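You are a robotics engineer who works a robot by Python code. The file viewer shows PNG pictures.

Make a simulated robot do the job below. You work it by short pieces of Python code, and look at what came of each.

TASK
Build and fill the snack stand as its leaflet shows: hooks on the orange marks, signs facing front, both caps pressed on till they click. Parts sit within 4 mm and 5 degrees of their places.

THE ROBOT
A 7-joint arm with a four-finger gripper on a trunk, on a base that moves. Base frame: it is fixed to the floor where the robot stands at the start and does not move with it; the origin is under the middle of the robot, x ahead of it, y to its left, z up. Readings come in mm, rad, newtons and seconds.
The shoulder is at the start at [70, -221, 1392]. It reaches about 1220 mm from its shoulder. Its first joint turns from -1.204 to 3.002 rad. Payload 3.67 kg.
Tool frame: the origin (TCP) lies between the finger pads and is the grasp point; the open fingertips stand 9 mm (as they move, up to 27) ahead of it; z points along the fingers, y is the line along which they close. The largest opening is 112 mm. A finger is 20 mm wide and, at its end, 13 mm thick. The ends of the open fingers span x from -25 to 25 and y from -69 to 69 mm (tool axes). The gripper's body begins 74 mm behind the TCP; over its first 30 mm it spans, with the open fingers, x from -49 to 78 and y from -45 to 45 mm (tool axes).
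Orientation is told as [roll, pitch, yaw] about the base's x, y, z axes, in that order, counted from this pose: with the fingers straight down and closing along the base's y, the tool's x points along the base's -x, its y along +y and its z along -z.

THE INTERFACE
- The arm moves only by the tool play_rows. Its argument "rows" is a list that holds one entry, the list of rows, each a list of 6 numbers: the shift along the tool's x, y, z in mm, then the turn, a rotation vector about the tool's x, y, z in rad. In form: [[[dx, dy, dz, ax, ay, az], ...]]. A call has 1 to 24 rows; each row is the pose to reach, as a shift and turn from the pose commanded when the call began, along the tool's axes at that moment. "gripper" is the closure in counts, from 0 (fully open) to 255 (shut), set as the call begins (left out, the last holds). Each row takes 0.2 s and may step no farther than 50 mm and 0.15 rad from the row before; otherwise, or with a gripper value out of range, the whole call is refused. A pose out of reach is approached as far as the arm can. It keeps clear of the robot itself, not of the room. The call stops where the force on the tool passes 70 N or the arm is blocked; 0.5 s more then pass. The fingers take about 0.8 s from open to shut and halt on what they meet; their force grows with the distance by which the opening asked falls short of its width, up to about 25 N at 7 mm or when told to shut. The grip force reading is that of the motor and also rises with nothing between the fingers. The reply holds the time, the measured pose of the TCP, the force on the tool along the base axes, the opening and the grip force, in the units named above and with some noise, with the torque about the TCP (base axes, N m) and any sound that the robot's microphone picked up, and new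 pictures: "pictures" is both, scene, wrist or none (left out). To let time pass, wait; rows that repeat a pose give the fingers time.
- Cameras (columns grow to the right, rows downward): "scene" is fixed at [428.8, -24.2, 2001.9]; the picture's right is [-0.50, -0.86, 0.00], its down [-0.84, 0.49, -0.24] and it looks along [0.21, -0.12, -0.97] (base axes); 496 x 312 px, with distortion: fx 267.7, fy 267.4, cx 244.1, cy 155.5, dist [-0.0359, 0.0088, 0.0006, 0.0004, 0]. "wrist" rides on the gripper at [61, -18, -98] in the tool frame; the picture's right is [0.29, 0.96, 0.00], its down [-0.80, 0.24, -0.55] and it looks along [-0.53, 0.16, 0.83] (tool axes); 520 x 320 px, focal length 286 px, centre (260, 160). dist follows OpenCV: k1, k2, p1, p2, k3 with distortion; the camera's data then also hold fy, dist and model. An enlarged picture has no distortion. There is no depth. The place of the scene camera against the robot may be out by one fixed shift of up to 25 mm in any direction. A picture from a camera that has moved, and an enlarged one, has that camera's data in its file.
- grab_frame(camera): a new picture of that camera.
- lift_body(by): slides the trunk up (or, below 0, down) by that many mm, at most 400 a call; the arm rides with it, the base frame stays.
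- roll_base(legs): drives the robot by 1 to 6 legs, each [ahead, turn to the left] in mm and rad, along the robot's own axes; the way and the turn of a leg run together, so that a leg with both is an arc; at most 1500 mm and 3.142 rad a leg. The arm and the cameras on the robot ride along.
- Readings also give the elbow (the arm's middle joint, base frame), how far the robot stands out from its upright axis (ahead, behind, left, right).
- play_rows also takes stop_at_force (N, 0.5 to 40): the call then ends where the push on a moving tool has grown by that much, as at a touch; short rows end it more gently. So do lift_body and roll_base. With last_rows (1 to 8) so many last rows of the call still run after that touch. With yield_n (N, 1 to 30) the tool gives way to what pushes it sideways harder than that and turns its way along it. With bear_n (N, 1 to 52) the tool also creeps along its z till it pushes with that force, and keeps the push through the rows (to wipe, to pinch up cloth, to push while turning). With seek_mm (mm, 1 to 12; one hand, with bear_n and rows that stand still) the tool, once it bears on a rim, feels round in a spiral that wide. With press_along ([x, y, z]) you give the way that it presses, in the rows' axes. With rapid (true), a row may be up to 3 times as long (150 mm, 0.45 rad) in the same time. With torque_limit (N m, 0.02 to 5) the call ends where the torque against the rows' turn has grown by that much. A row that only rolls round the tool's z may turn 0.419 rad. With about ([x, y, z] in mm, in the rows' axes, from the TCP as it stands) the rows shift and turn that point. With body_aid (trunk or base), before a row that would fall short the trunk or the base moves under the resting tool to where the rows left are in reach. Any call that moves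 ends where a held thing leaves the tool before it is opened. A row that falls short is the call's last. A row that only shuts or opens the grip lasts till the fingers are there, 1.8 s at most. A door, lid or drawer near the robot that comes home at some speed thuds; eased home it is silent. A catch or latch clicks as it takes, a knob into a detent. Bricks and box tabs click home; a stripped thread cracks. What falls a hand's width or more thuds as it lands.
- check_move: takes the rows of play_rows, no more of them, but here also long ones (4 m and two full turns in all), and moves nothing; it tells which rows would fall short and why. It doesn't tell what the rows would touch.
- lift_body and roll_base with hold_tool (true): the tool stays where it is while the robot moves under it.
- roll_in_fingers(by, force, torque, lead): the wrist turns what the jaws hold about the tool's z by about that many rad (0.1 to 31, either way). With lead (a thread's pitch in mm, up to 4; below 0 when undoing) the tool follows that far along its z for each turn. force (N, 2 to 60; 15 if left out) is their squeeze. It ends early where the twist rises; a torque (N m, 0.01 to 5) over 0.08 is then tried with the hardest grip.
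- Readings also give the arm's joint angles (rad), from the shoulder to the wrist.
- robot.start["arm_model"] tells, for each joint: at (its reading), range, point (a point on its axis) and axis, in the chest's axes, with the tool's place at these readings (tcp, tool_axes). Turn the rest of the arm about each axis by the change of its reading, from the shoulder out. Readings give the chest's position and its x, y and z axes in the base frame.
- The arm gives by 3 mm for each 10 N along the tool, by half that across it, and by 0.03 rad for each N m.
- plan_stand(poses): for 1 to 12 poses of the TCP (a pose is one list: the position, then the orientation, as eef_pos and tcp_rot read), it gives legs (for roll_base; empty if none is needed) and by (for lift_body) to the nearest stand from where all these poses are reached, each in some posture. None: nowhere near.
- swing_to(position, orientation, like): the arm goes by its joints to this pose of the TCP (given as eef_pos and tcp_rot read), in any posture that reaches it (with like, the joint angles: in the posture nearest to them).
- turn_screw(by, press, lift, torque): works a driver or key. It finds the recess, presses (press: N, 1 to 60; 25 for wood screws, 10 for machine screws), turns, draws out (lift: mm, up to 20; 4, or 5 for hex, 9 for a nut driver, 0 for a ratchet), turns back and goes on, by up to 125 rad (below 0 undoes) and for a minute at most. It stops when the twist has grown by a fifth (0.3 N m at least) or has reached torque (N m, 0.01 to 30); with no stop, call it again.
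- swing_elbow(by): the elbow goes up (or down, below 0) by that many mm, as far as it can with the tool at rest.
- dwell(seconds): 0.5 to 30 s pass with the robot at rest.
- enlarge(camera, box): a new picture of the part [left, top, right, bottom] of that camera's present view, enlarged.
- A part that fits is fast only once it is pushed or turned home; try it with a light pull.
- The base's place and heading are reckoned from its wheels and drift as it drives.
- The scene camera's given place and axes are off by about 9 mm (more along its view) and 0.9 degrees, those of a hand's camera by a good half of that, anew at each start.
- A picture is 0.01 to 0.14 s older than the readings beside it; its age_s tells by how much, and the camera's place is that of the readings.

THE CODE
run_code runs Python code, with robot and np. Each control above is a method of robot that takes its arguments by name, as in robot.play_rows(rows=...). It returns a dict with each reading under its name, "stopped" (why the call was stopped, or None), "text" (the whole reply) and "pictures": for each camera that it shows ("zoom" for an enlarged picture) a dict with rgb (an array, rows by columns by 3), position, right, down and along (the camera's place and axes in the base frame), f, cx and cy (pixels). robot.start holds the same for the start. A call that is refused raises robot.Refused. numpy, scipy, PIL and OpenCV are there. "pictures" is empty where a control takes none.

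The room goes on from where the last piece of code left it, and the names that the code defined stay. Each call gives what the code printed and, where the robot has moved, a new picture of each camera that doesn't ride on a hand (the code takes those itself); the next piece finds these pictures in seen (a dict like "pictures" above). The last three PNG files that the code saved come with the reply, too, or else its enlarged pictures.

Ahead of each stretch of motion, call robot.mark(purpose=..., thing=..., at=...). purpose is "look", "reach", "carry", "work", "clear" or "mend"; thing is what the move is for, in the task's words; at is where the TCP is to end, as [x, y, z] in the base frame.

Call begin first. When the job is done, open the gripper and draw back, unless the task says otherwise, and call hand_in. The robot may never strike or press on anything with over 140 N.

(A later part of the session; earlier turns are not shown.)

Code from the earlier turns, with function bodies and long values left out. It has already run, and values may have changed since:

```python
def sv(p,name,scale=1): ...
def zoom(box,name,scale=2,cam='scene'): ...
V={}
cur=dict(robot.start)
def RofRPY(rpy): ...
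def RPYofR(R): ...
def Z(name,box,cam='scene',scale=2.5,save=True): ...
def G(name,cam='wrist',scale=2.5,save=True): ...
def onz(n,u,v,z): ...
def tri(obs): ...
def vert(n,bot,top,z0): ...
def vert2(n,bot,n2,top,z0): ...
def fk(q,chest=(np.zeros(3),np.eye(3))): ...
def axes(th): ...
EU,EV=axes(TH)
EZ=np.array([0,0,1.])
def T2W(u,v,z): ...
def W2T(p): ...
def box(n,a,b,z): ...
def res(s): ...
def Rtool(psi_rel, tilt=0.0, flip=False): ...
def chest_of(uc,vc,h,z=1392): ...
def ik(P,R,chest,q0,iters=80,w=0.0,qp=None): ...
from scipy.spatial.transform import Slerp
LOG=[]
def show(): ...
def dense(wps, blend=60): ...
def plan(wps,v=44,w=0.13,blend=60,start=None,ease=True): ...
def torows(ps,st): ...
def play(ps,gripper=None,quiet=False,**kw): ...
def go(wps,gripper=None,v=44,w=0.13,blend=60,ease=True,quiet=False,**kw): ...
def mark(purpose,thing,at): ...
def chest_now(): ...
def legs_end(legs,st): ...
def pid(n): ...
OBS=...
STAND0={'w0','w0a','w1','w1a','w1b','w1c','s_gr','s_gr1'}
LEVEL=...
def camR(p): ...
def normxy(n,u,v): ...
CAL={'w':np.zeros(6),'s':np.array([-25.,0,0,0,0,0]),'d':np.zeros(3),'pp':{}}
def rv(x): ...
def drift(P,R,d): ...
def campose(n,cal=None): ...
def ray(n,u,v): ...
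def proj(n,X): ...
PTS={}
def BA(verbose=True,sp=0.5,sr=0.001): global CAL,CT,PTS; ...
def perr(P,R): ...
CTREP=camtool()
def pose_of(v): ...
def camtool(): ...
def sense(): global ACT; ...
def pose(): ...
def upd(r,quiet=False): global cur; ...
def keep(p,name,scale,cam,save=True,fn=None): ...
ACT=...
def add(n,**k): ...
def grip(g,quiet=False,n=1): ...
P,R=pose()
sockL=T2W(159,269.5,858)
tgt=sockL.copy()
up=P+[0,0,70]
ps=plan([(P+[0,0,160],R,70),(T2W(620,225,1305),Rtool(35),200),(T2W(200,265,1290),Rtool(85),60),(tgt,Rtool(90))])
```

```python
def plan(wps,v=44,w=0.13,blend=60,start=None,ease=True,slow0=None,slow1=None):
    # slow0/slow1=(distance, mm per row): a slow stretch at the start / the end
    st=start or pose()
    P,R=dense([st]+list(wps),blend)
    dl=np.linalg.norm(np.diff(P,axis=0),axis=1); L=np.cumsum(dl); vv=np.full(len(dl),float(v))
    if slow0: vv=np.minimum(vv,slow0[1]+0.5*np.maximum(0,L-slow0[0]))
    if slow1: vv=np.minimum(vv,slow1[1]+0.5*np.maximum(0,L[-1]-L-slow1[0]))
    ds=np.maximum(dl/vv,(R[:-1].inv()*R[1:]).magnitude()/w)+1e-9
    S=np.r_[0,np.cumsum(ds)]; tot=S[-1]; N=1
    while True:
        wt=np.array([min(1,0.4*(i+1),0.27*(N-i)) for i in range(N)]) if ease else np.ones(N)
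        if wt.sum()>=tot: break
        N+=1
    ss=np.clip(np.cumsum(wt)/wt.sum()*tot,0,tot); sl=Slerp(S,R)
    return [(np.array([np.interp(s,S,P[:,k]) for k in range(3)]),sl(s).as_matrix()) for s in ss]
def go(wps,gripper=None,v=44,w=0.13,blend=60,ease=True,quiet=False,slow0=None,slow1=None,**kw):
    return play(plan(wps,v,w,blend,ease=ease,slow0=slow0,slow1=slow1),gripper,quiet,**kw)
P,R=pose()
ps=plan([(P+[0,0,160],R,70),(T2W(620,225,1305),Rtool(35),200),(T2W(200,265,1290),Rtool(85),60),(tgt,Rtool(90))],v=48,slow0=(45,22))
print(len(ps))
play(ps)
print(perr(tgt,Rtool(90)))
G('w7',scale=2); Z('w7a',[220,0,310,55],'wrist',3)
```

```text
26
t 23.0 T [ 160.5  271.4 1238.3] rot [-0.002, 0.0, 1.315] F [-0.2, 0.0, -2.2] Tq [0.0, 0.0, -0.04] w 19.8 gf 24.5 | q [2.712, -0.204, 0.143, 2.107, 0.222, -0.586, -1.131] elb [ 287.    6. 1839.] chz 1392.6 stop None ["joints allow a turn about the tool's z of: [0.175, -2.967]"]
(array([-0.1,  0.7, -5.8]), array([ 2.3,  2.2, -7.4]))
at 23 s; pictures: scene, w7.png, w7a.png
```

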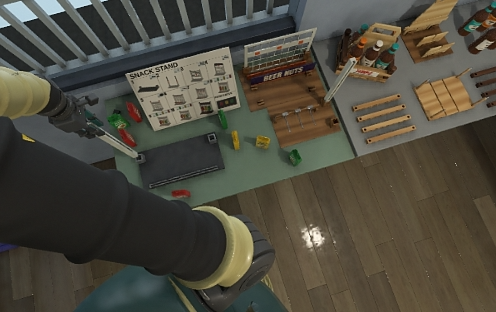

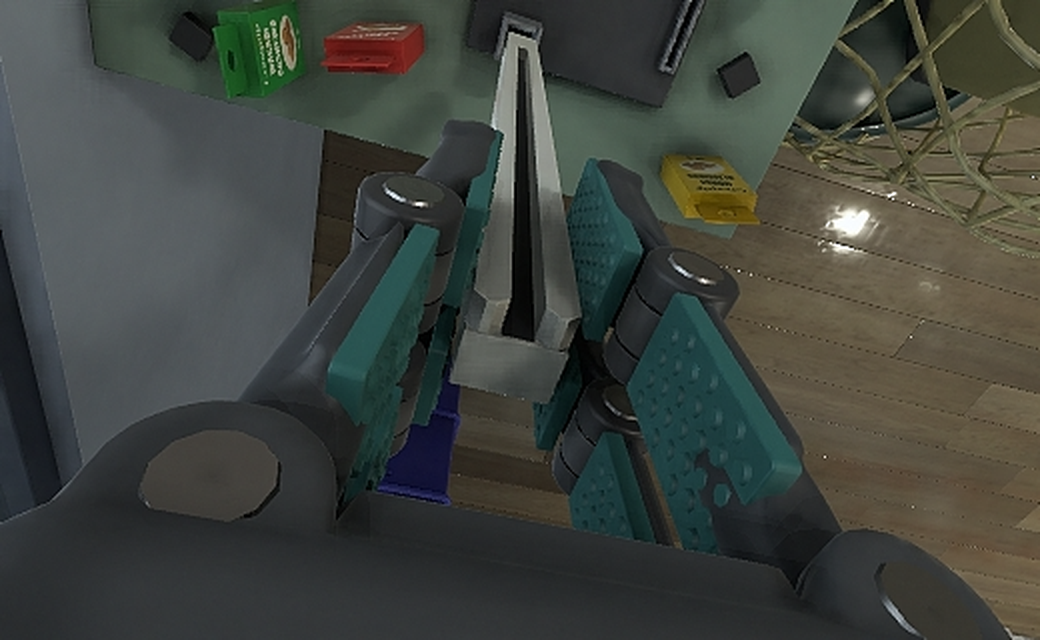

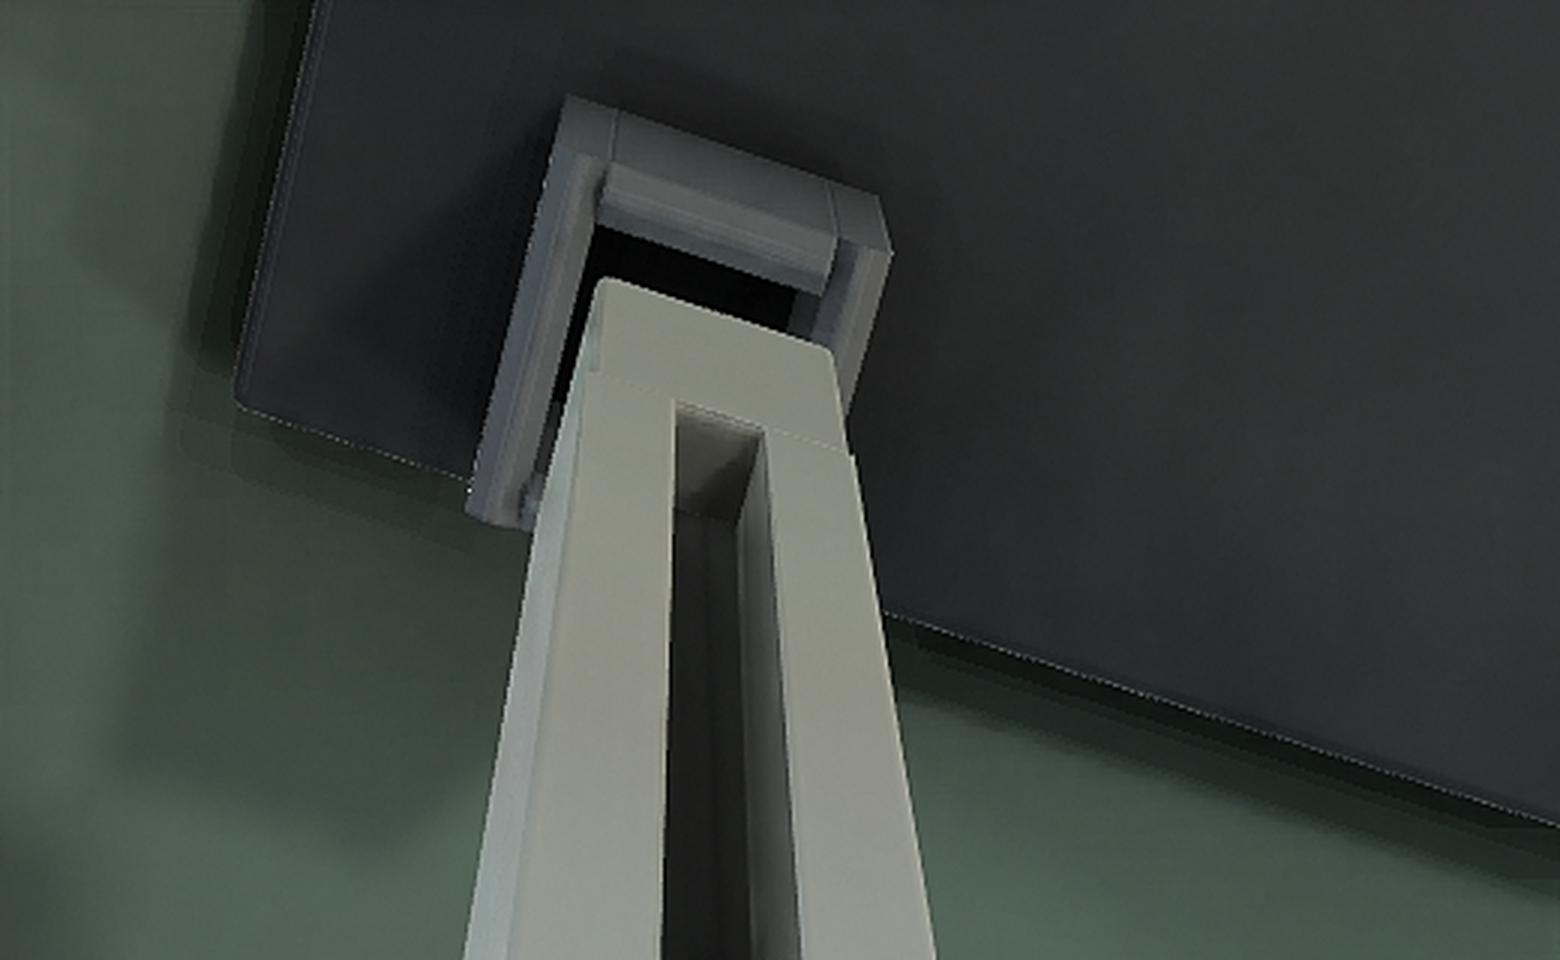

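```python
Z('w7b',[70,0,230,70],'wrist',3); Z('w7c',[300,0,400,120],'wrist',3); Z('s7',[112,135,162,175])
```

```text
at 23 s; pictures: w7b.png, w7c.png, s7.png
```

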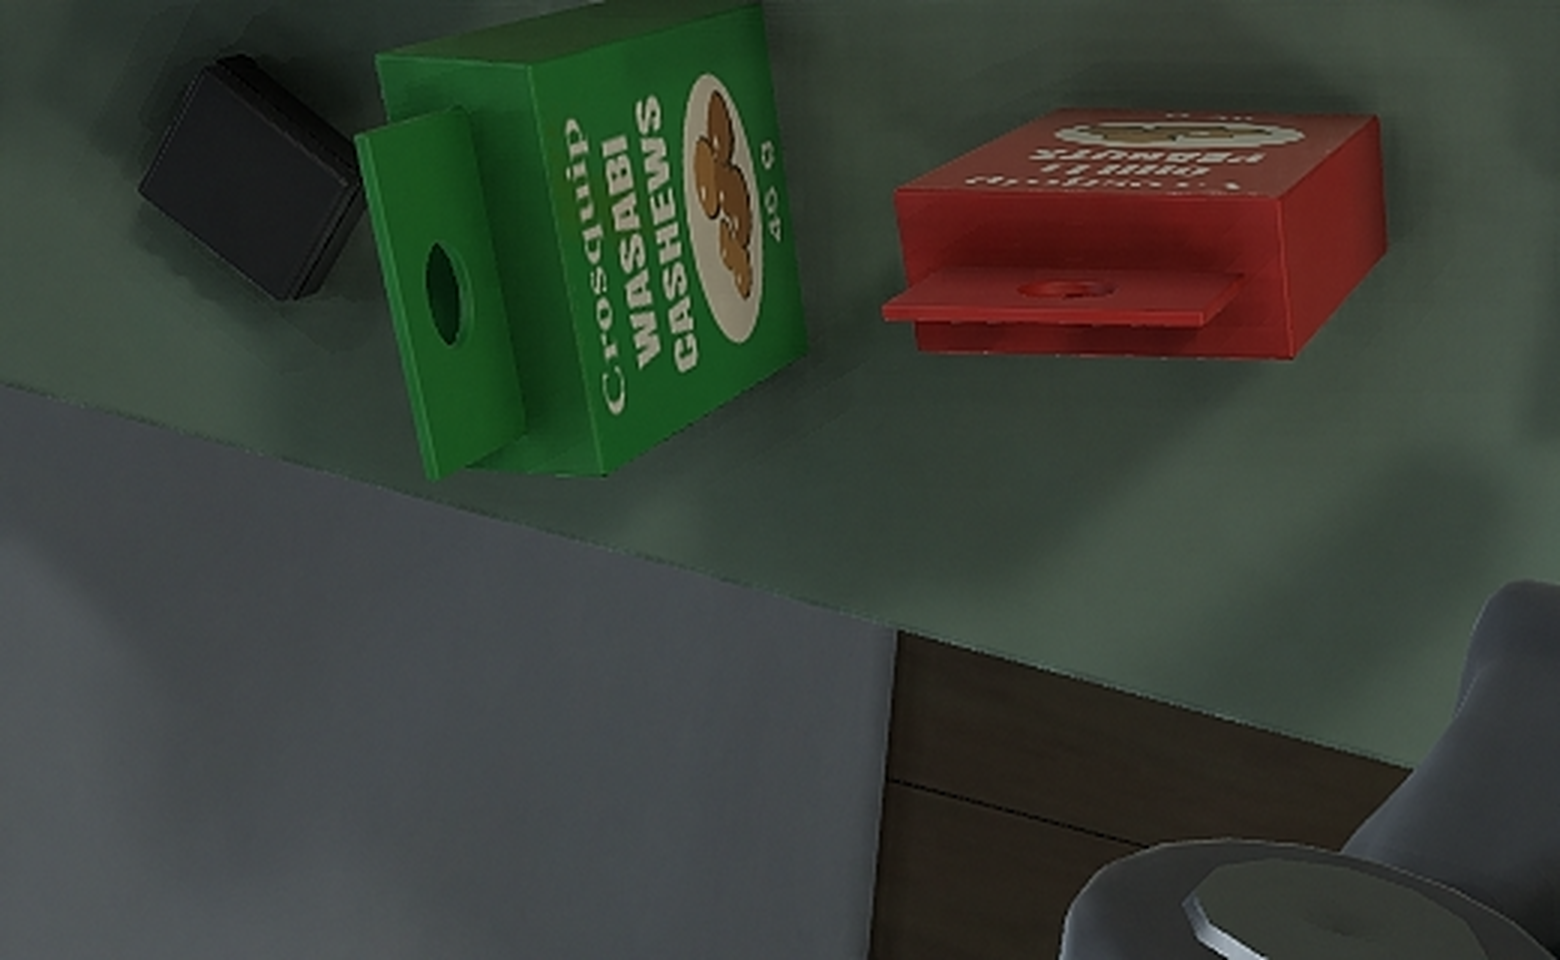

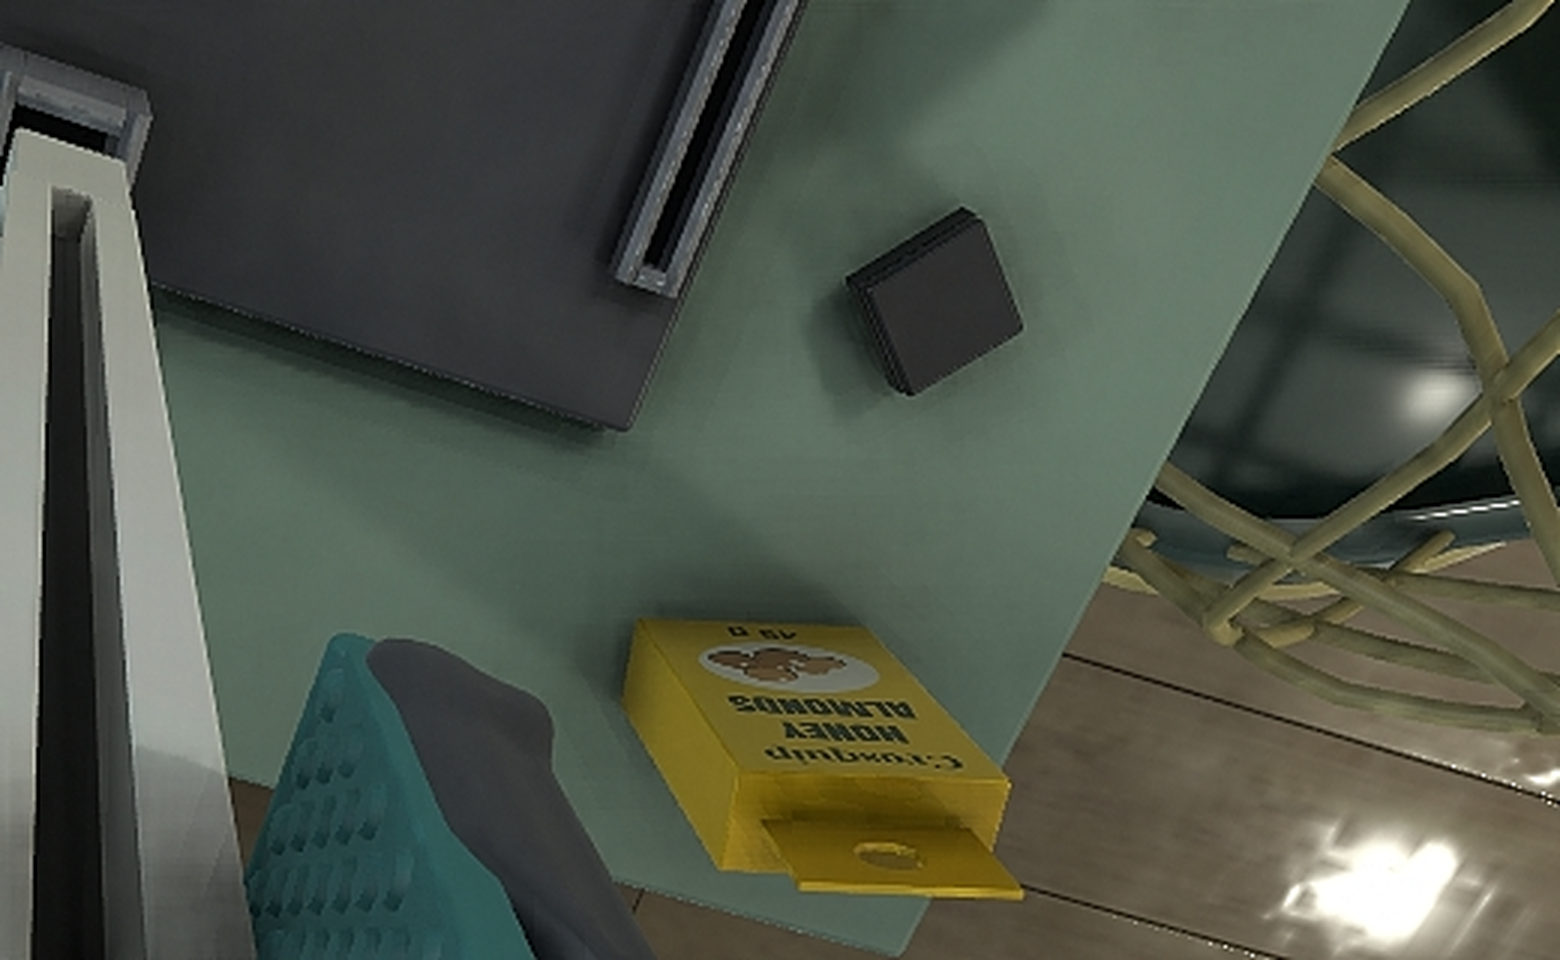

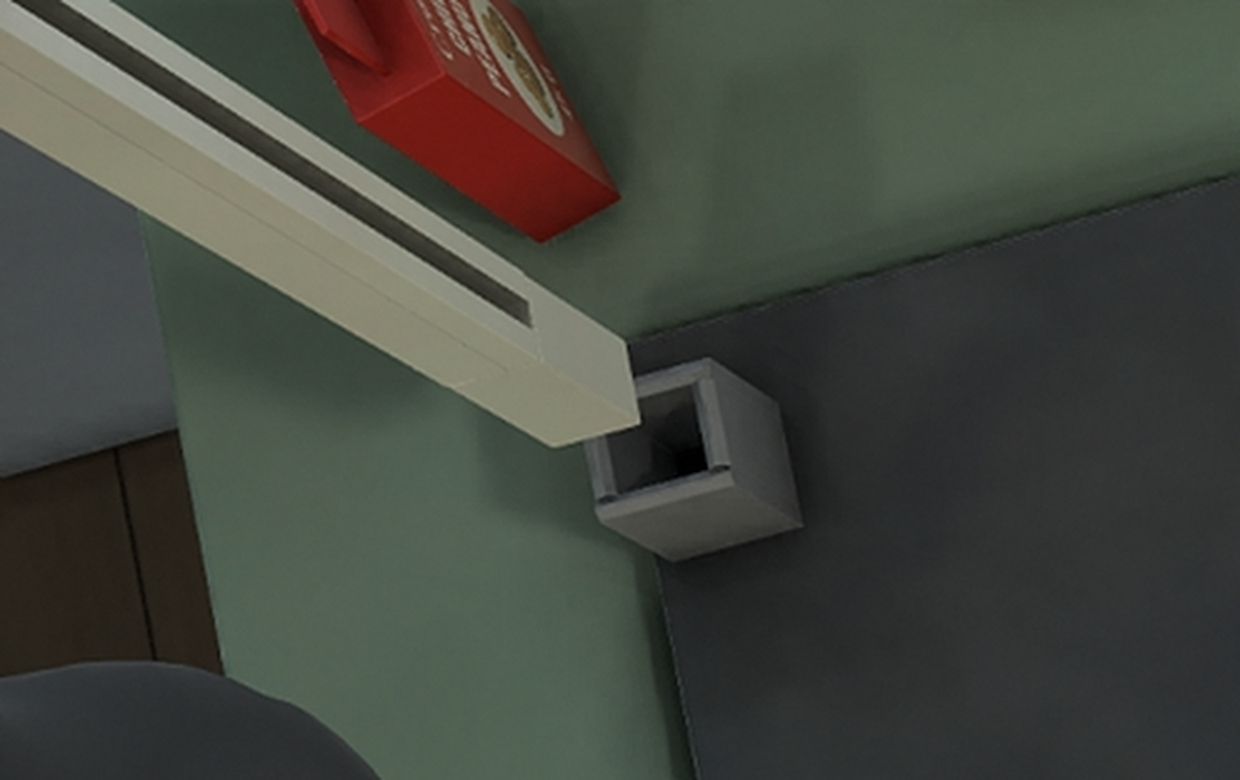

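```python
add('s7',footFR=(640,423),footBR=(627,342),sLbFR=(804,526),sLbBR=(781,404),sLtFR=(735,483),sLtBR=(712,359))
add('w7a',footFR=(831,349),footBR=(603,277),sLbFR=(877,196),sLbBR=(568,94),sLtFR=(893,252),sLtBR=(554,149),baseBL=(235,405))
add('s_base',baseBL=(125,287))
add('w7c',baseFL=(625,430),y1tFR=(1009,781),y1tBR=(738,771),y1bBR=(639,619),y1bFR=(870,628),c1R=(979,220),c1F=(1023,326),c1L=(911,394),c1B=(868,288))
add('s_b2',y1tFR=(272,455),y1tBR=(192,282),y1bBR=(329,310),y1bFR=(404,470),c1R=(659,307),c1F=(619,386),c1L=(545,349),c1B=(587,270))
add('w7b',r2tFR=(1281,197),r2tFL=(1295,359),r2bFR=(1378,116),r2bFL=(1388,247),r2tBR=(895,189),g1tFR=(530,67),g1tFL=(605,476),g1tBR=(377,55),g1bFR=(762,3),c2B=(139,188),c2R=(205,70))
add('s_b1',r2tFR=(597,566),r2tFL=(540,601),r2bFR=(714,651),r2bFL=(661,682),r2tBR=(529,436),g1tFR=(506,294),g1tFL=(354,368),g1tBR=(483,246),g1bFR=(626,398),c2B=(412,190),c2R=(481,200))
LEVEL[1]+=['y1bBR','y1bFR','r2bFR','r2bFL','g1bFR']; LEVEL[2]+=['baseBL','sLbFR','sLbBR']; LEVEL[5]+=['y1tFR','y1tBR','r2tFR','r2tFL','r2tBR','g1tFR','g1tFL','g1tBR']; LEVEL.append(['c1R','c1F','c1L','c1B','c2B','c2R'])
s=BA(sp=0.8)
for k in list(PTS)[-26:]+['baseFL','baseFR','baseBR','sockRbFR','p2BR','p2BL']: print(k,W2T(PTS[k]).round(1))
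print(W2T(ACT[0]))
```

```text
rms 0.39317849878541 w [ 0.91  5.65 -2.93] [ 1.42 -2.37  6.42] sd [0.35 0.54 1.38] [1.62 1.97 1.62]
s [-16.64 -13.39 -13.45] [-4.76  3.22  5.03] d [-0.29 -2.95] 0.9001924331423372 scr [  19.01   45.05 -132.96   18.84   44.8   -91.22] pad [ 0.17  0.21 55.98  8.71] CT [  59.93  -17.2  -103.07]
pp [[-0.2, 0.4, 0.1, 0.7, -0.8, 0.0], [-0.3, -0.1, -0.9, -0.3, 0.6, 0.1], [0.3, 0.7, 0.3, -0.1, 0.5, 0.3], [-0.1, 0.3, 0.2, -0.2, 0.4, 0.1], [-0.4, -1.7, -0.4, -0.2, -0.3, -0.3], [0.6, 0.1, -0.1, 0.1, -0.3, -0.6], [-0.2, -0.3, 0.6, -0.1, 0.3, 0.5]]
bad []
footFR [166.5 259.9 898.4]
footBR [166.3 279.1 896.6]
sLbFR [170.  254.3 810.9]
sLbBR [170.2 285.  810.8]
sLtFR [170.5 254.4 856.7]
sLtBR [169.7 285.2 853.4]
baseBL [135.3 309.1 810.8]
y1tFR [106.7  53.4 897.8]
y1tBR [ 93.6 107.2 897.8]
y1bBR [ 94.2 107.  800.2]
y1bFR [107.2  53.  800.2]
c1R [195.5  77.1 813.6]
c1F [179.   57.5 813.6]
c1L [159.7  74.3 813.6]
c1B [176.8  93.7 813.7]
r2tFR [140.5 350.  897.9]
r2tFL [119.5 344.3 897.8]
r2bFR [140.5 349.7 800.2]
r2bFL [120.4 344.1 800.2]
r2tBR [126.3 403.4 897.8]
g1tFR [127.8 454.5 897.8]
g1tFL [ 74.1 442.3 897.9]
g1tBR [123.5 475.1 897.8]
g1bFR [128.4 453.7 800.2]
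c2B [ 72.8 550.3 813.6]
c2R [ 95.  538.7 813.6]
baseFL [135.2 130.6 810.8]
baseFR [503.3 128.8 810.8]
baseBR [504.  308.  810.8]
sockRbFR [500.  253.  810.8]
p2BR [1054.5  309.9 1163.1]
p2BL [1034.6  309.7 1163.1]
[ 158.95  270.19 1237.69]
at 23 s; pictures: none, as the robot has not moved
```

```python
P,R=pose(); d=-2.0*EU+0.2*EV
end=P+d+[0,0,-92]
mark('carry','first post',P+d+[0,0,-87])
go([(P+d+[0,0,-22],R),(end,R)],v=12,blend=5,ease=False,stop_at_force=8)
Z('w8a',[220,0,310,55],'wrist',2)
```

```text
t 27.3 T [ 159.5  271.  1152.7] rot [-0.002, 0.0, 1.315] F [0.2, -0.3, -2.0] Tq [0.01, -0.01, 0.03] w 19.8 gf 24.4 | q [2.56, -0.218, 0.14, 2.114, 0.243, -0.429, -1.148] elb [ 263.   60. 1797.] chz 1393.1 stop stopped in row 8: the force on the tool changed by as much as was asked; the commanded pose now lies on the row's line, as far along as the tool got ["joints allow a turn about the tool's z of: [0.0, -3.142]", "stopped in row 8: the force on the tool changed by as much as was asked; the commanded pose now lies on the row's line, as far along as the tool got"]
at 27 s; pictures: scene, w8a.png
```

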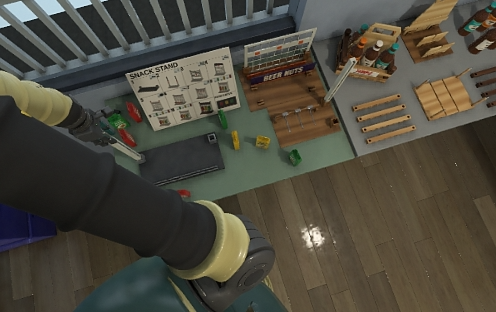

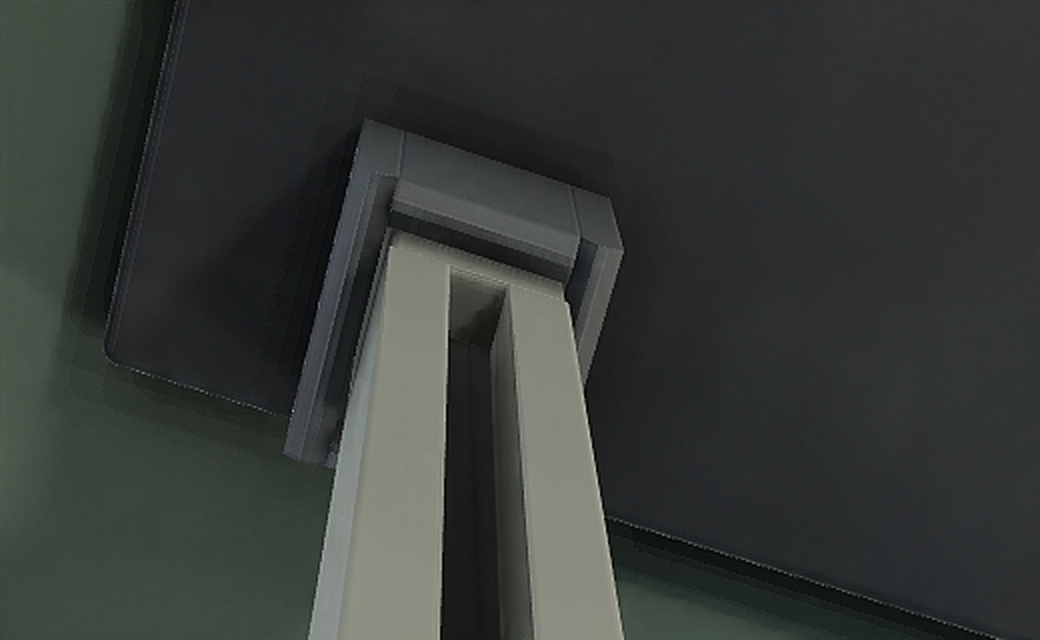

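```python
P,R=pose(); mark('work','first post',P+[0,0,-3])
d=-3.0*EU-0.5*EV
r=play([(P+d*0.5,R),(P+d,R),(P+d,R)],bear_n=14)
print(r['text'])
```

```text
t 28.2 T [ 156.   270.3 1152.9] rot [-0.003, 0.0, 1.315] F [0.1, -0.9, 13.9] Tq [-0.06, 0.02, 0.0] w 19.8 gf 24.9 | q [2.559, -0.222, 0.143, 2.11, 0.243, -0.428, -1.143] elb [ 259.   60. 1797.] chz 1393.6 stop None ["joints allow a turn about the tool's z of: [0.0, -3.142]"]
clock: 28.2
eef_pos: [877.3, 219.0, 1152.9]
tcp_rot: [-0.003, 0.0, 1.315]
wrist_force: [0.1, -0.9, 13.9]
wrist_torque: [-0.06, 0.02, 0.0]
gripper_width: 19.8
grasp_force: 24.9
joint angles: [2.559, -0.222, 0.143, 2.11, 0.243, -0.428, -1.143]
elbow: [648.6, 170.6, 1796.7]
joints allow a turn about the tool's z of: [0.0, -3.142]
trunk travel left (down, up): [-841.0, -1.0]
robot x, y, heading: [257.3, 211.4, 0.157]
stands out: [666.0, 280.0, 300.0, 302.0]
chest position: [258.7, 213.9, 1393.6]
chest axes: [[0.9883, 0.1522, 0.0004], [-0.1522, 0.9883, 0.0003], [-0.0003, -0.0004, 1.0]]
at 28 s; pictures: scene
```

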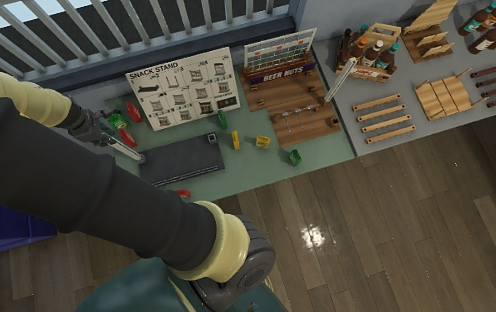

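```python
def cmdpose():
    P,R=ACT; F=np.array(cur['wrist_force'],float)
    if np.linalg.norm(F)>4:
        f=R.T@F; P=P-R@(f*[0.15,0.15,0.3])
    return P,R
def play(ps,gripper=None,quiet=False,pre=0,**kw):
    st=cmdpose(); ps=[st]*pre+list(ps); n=int(np.ceil(len(ps)/24)); sz=int(np.ceil(len(ps)/n))
    for i in range(0,len(ps),sz):
        part=ps[i:i+sz]; a=dict(kw)
        if gripper is not None: a['gripper']=int(gripper)
        r=robot.play_rows(rows=[torows(part,st)],**a); upd(r,quiet or (i+sz<len(ps) and not r['stopped']))
        if r['stopped']: break
        st=part[-1]
    return r
def show():
    r=cur; extra=[l for l in r['text'].split('\n') if not any(l.startswith(k) for k in ('clock','eef_pos','tcp_rot','wrist_force','wrist_torque','gripper_width','grasp_force','joint angles','elbow','trunk travel','robot x','stands out','chest','at ','joints allow','stopped'))]
    print('t',r['clock'],'T',W2T(ACT[0]).round(1),'F',(np.array([EU,EV,EZ])@r['wrist_force']).round(1),'Tq',(np.array([EU,EV,EZ])@r['wrist_torque']).round(2),'w',r['gripper_width'],'gf',r['grasp_force'],'| q',np.round(r['joint angles'],2),'elb',W2T(r['elbow']).round(),'chz',r['chest position'][2],'stop',r['stopped'],extra)
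P,R=pose()
mark('clear','first post',P+[0,0,70])
go([(P+[0,0,75],R)],gripper=150,pre=1,v=40,quiet=True) if False else None
p2=T2W(1044.6,299.8,1143.5)
tgt=p2+[0,0,62]
mark('reach','second post',tgt)
go([(P+[0,0,100],R,50),(T2W(600,300,1265),Rtool(45),200),(T2W(1000,300,1245),Rtool(3),50),(tgt,Rtool(0))],gripper=150,pre=1,v=49,slow0=(20,25))
print(perr(tgt,Rtool(0)))
Z('w9a',[200,60,330,150],'wrist',3); Z('s9',[70,90,165,175])
```

```text
t 35.2 T [1054.2  309.2 1202.9] F [-0.6 -1.   0.5] Tq [ 0.04  0.   -0.07] w 45.3 gf 0.1 | q [ 2.74  0.64 -1.19  1.65  0.23 -0.77 -1.03] elb [ 733.  110. 1752.] chz 1393.6 stop None []
(array([ 9.6,  9.4, -2.6]), array([-4.7,  2.3,  2. ]))
at 35 s; pictures: scene, w9a.png, s9.png
```

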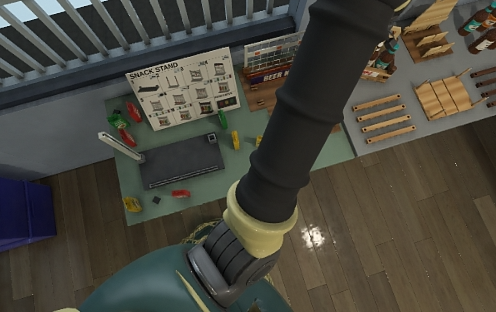

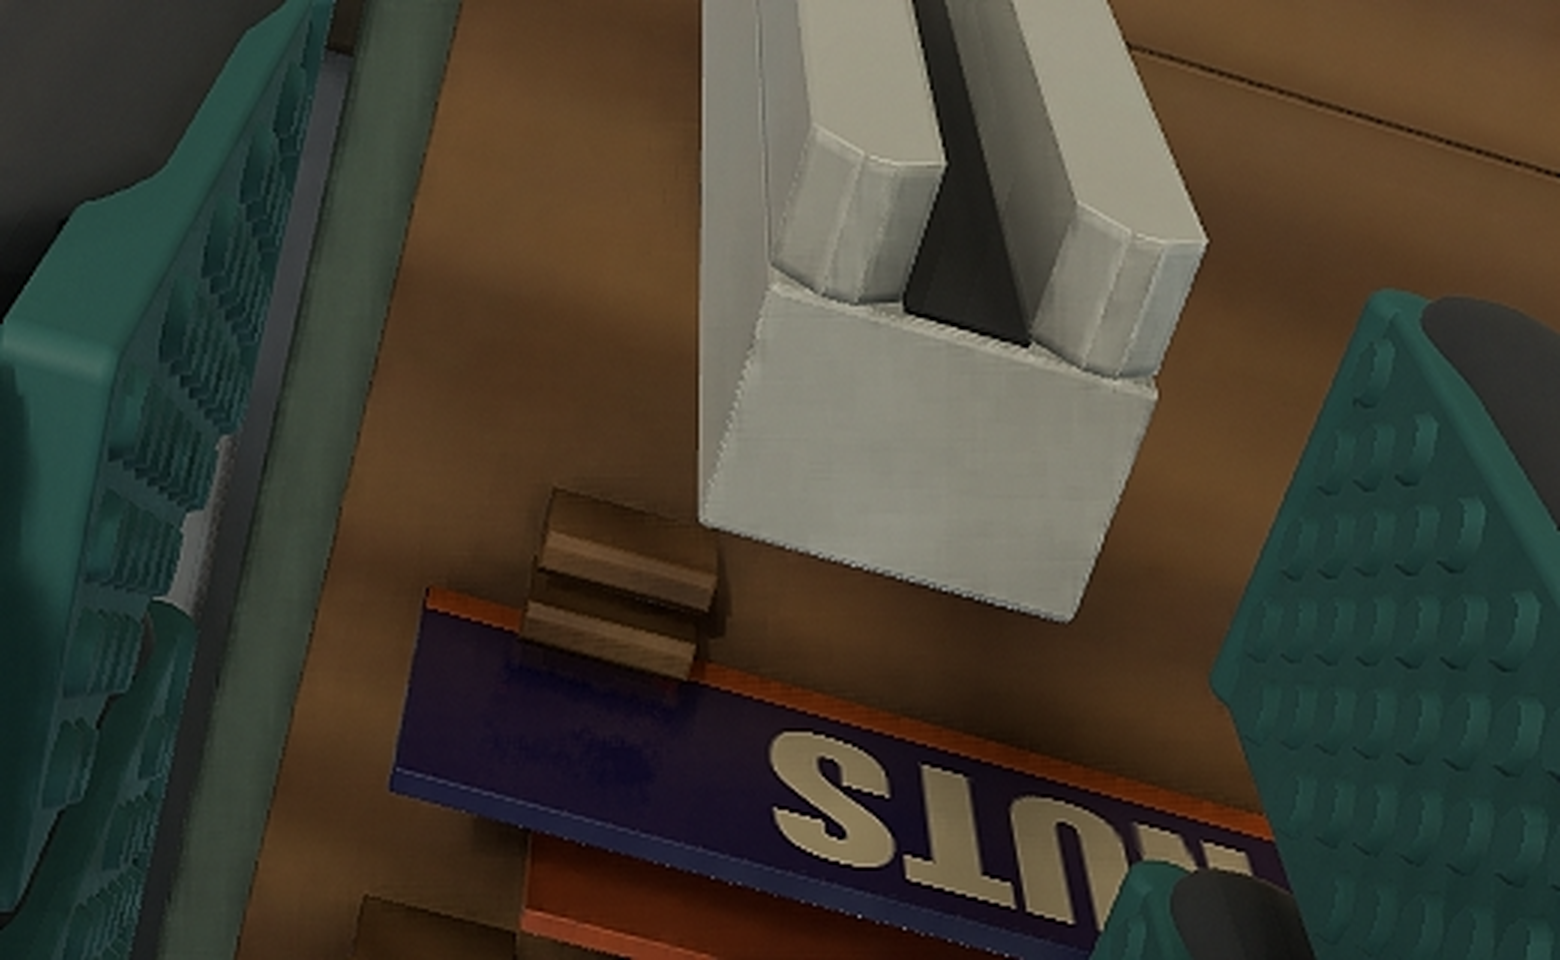

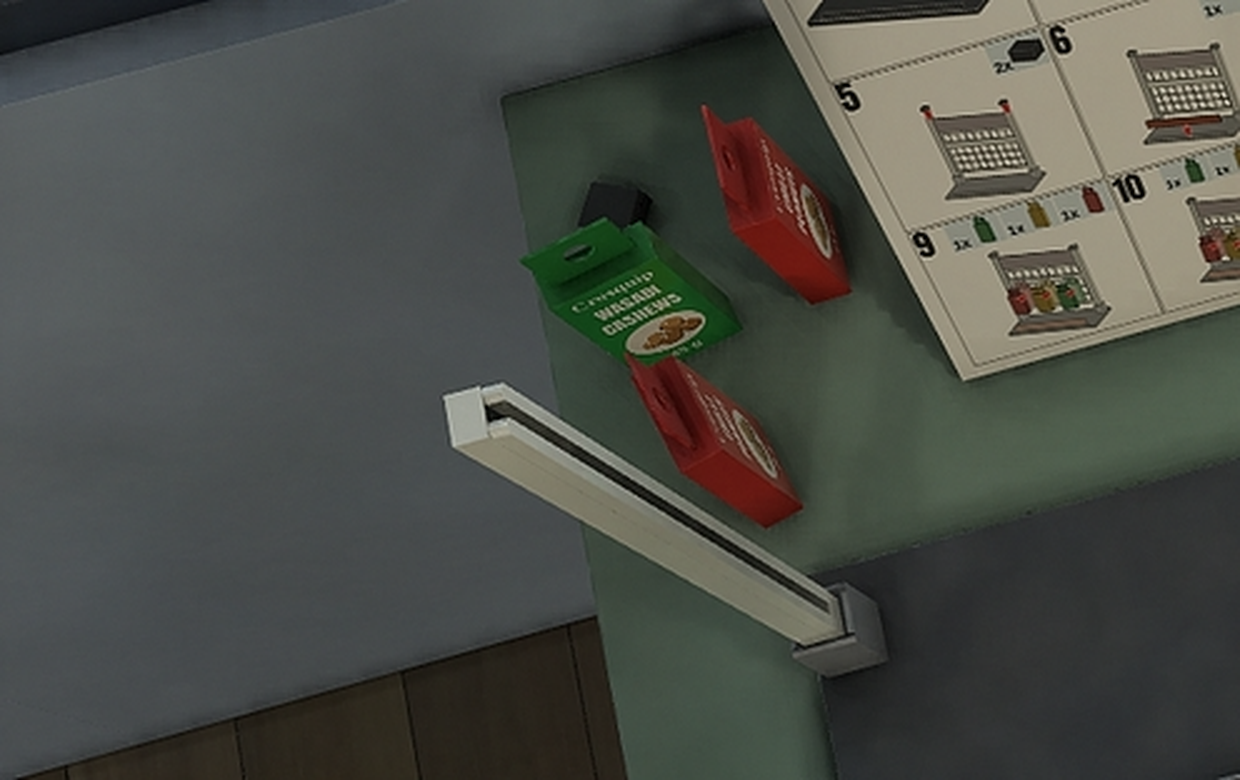

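```python
for i in range(2):
    upd(robot.dwell(seconds=0.5)); print(perr(tgt,Rtool(0)),cur['chest position'],cur['chest axes'][2])
for l in LOG[-9:]: print(l['clock'],l['chest position'],l['chest axes'][2],l['chest axes'][0])
```

```text
t 35.7 T [1050.1  308.8 1207.3] F [ 0.7 -0.3  0.3] Tq [-0.03 -0.02  0.04] w 45.3 gf 0.1 | q [ 2.74  0.61 -1.19  1.7   0.23 -0.75 -1.03] elb [ 720.  108. 1769.] chz 1393.7 stop None ['mean force: [-0.03, 0.24, 0.04]']
(array([5.5, 9. , 1.8]), array([-1.8, -6.1,  2. ])) [262.9, 188.0, 1393.7] [0.0031, -0.0187, 0.9998]
t 36.2 T [1045.7  305.4 1209.9] F [ 0.4  0.2 -0.6] Tq [-0.    0.02  0.03] w 45.3 gf 0.0 | q [ 2.74  0.61 -1.19  1.69  0.23 -0.75 -1.03] elb [ 723.  109. 1761.] chz 1393.2 stop None ['mean force: [0.0, 0.1, -0.13]']
(array([1.1, 5.6, 4.4]), array([-0.3, -7.6,  2. ])) [263.2, 197.4, 1393.2] [0.0022, -0.0128, 0.9999]
16.1 [259.0, 213.3, 1392.4] [0.0001, -0.0008, 1.0] [0.9883, 0.1523, 0.0]
19.2 [259.3, 213.1, 1392.3] [0.0004, -0.0009, 1.0] [0.9884, 0.1519, -0.0003]
23.0 [259.4, 213.8, 1392.6] [0.0005, -0.0004, 1.0] [0.9883, 0.1523, -0.0004]
27.3 [259.5, 215.0, 1393.1] [0.0003, -0.0001, 1.0] [0.9883, 0.1523, -0.0003]
28.2 [258.7, 213.9, 1393.6] [-0.0003, -0.0004, 1.0] [0.9883, 0.1522, 0.0004]
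32.5 [259.2, 215.5, 1391.4] [0.0004, 0.0008, 1.0] [0.9883, 0.1524, -0.0005]
35.2 [260.8, 198.2, 1393.6] [0.002, -0.0122, 0.9999] [0.9883, 0.1523, -0.0002]
35.7 [262.9, 188.0, 1393.7] [0.0031, -0.0187, 0.9998] [0.9884, 0.1522, -0.0002]
36.2 [263.2, 197.4, 1393.2] [0.0022, -0.0128, 0.9999] [0.9883, 0.1523, -0.0002]
at 36 s; pictures: scene
```

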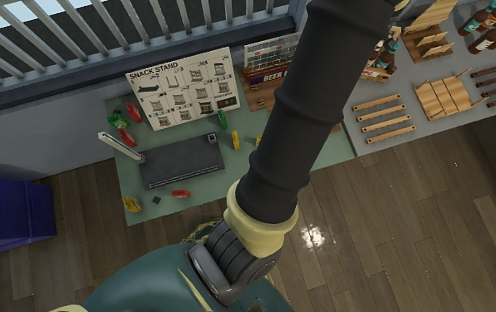

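```python
for i in range(3):
    upd(robot.dwell(seconds=0.7)); print(perr(tgt,Rtool(0)),cur['chest position'],cur['chest axes'][2],cur['robot x, y, heading'],cur['stands out'])
    if abs(cur['chest axes'][2][1])<0.002 and i>0: break
```

```text
t 36.9 T [1045.5  305.6 1209.4] F [0.3 1.2 0.3] Tq [-0.06  0.02  0.02] w 45.3 gf 0.0 | q [ 2.73  0.65 -1.19  1.64  0.23 -0.78 -1.03] elb [ 736.  114. 1746.] chz 1393.6 stop None ['mean force: [0.13, -0.38, 0.0]']
(array([0.9, 5.8, 3.9]), array([-0.5, -8.2,  2.5])) [258.9, 214.7, 1393.6] [0.0002, 0.0001, 1.0] [257.3, 211.4, 0.157] [350.0, 280.0, 300.0, 983.0]
t 37.6 T [1050.9  309.8 1204.9] F [0.1 0.1 0.9] Tq [ 0.04 -0.01  0.01] w 45.3 gf 0.1 | q [ 2.73  0.64 -1.19  1.65  0.23 -0.77 -1.03] elb [ 735.  111. 1751.] chz 1393.6 stop None ['mean force: [-0.41, 0.35, 0.02]']
(array([ 6.3, 10. , -0.6]), array([-2. , -2.8,  3.8])) [261.1, 201.9, 1393.6] [0.0015, -0.0088, 1.0] [257.3, 211.4, 0.157] [349.0, 280.0, 300.0, 990.0]
t 38.3 T [1048.   306.7 1207.9] F [-0.7 -0.5  0.4] Tq [-0.03 -0.01  0.04] w 45.3 gf 0.0 | q [ 2.74  0.62 -1.19  1.67  0.23 -0.76 -1.03] elb [ 728.  108. 1758.] chz 1393.2 stop None ['mean force: [-0.26, -0.03, 0.17]']
(array([3.4, 6.9, 2.4]), array([-0.9, -5. ,  1.5])) [262.5, 196.5, 1393.2] [0.0021, -0.0123, 0.9999] [257.3, 211.3, 0.157] [349.0, 280.0, 300.0, 986.0]
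at 38 s; pictures: scene
```

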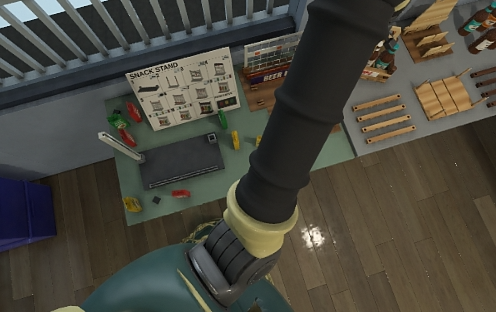

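```python
for n in V: V[n].setdefault('stand',0 if n in STAND0 else 1)
STAND=2
mark('mend','second post (turn the base to stop the body rocking)',ACT[0])
upd(robot.roll_base(legs=[[0,-0.37]],hold_tool=True))
print(perr(tgt,Rtool(0)),cur['chest position'],cur['chest axes'][2],cur['robot x, y, heading'],cur['stands out'])
_keep=keep
def keep(p,name,scale,cam,save=True,fn=None):
    v=_keep(p,name,scale,cam,save,fn); v['stand']=STAND; return v
Z('w10a',[200,60,330,150],'wrist',3); G('w10',scale=3)
```

```text
t 42.5 T [1041.1  315.5 1206.5] F [ 0.9  0.4 -0.4] Tq [ 0.03 -0.   -0.01] w 45.3 gf 0.1 | q [ 2.45  0.42 -0.7   1.57  0.23 -0.81 -0.91] elb [ 749.   78. 1736.] chz 1393.2 stop None []
(array([-3.5, 15.7,  1. ]), array([-4.7, -4.9, 11.1])) [259.4, 212.0, 1393.2] [0.0003, -0.0014, 1.0] [260.4, 213.3, -0.204] [681.0, 280.0, 300.0, 826.0]
at 42 s; pictures: scene, w10a.png, w10.png
```

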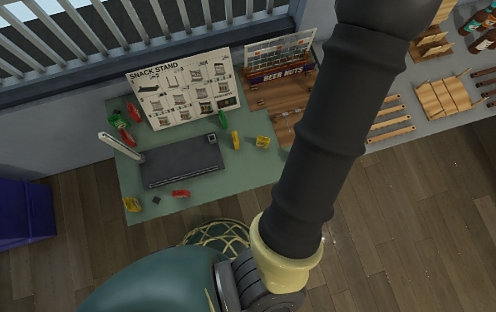

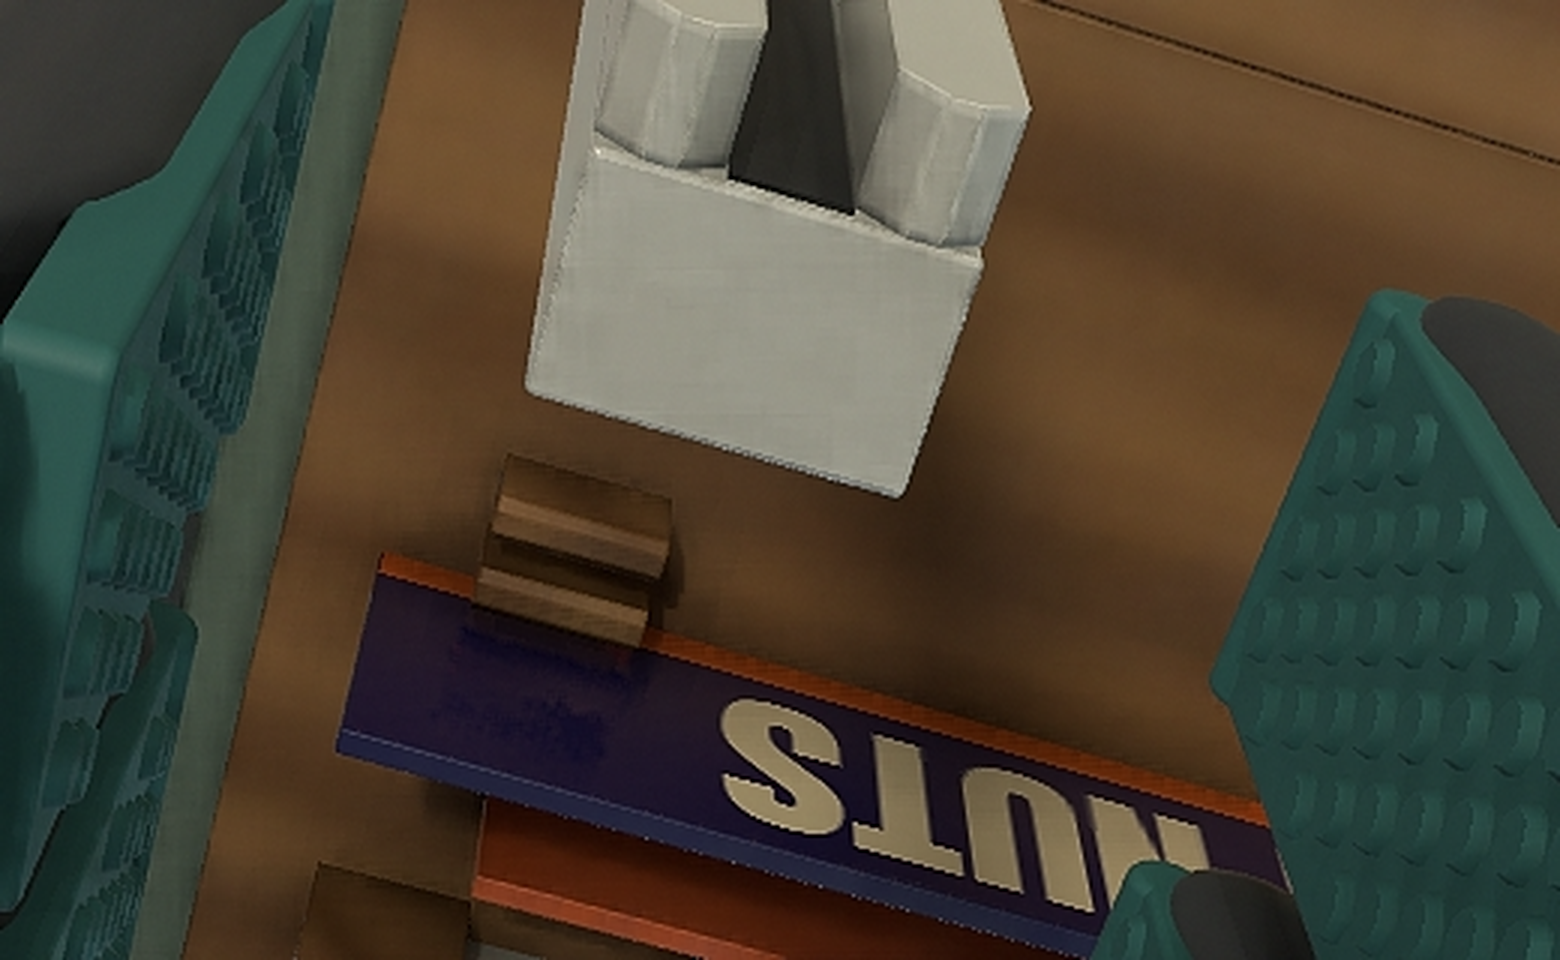

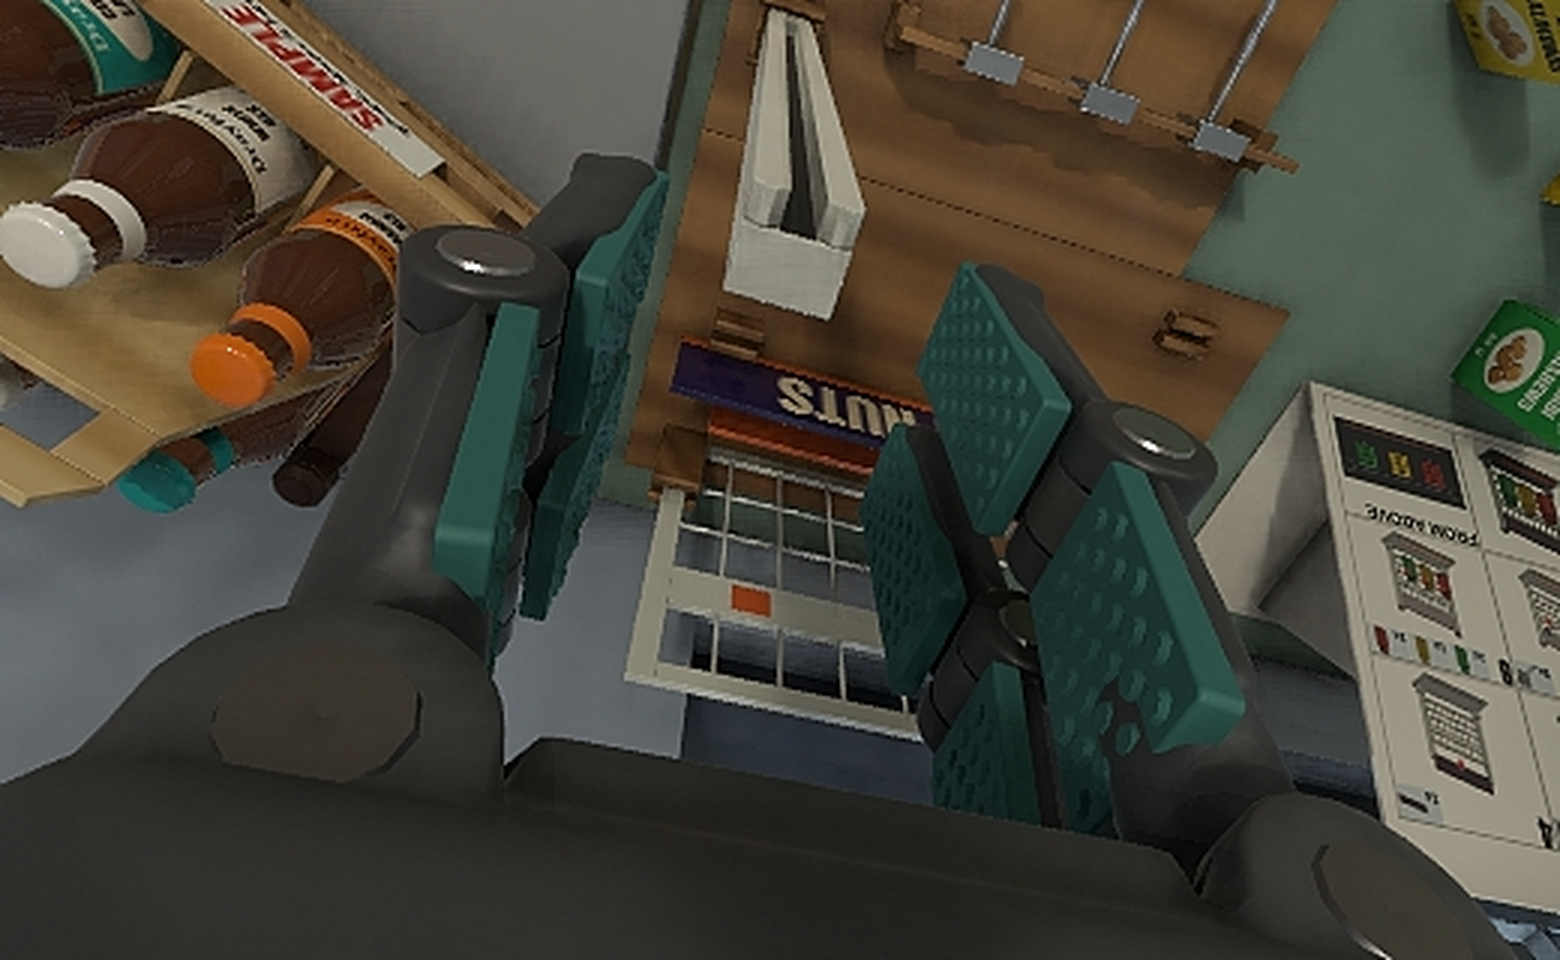

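```python
Z('w10b',[300,0,450,140],'wrist',3); Z('w10c',[195,135,325,255],'wrist',3)
for k in ('h3FL','h3BR','h1FL','h1FR','P','leafBR'): print(k,proj('w10b',PTS[k]))
```

```text
h3FL [543.61 119.27]
h3BR [407.13 139.96]
h1FL [1060.64  300.43]
h1FR [950.58 267.82]
P [1152.99  703.51]
leafBR [1194.48  862.42]
at 42 s; pictures: w10b.png, w10c.png
```

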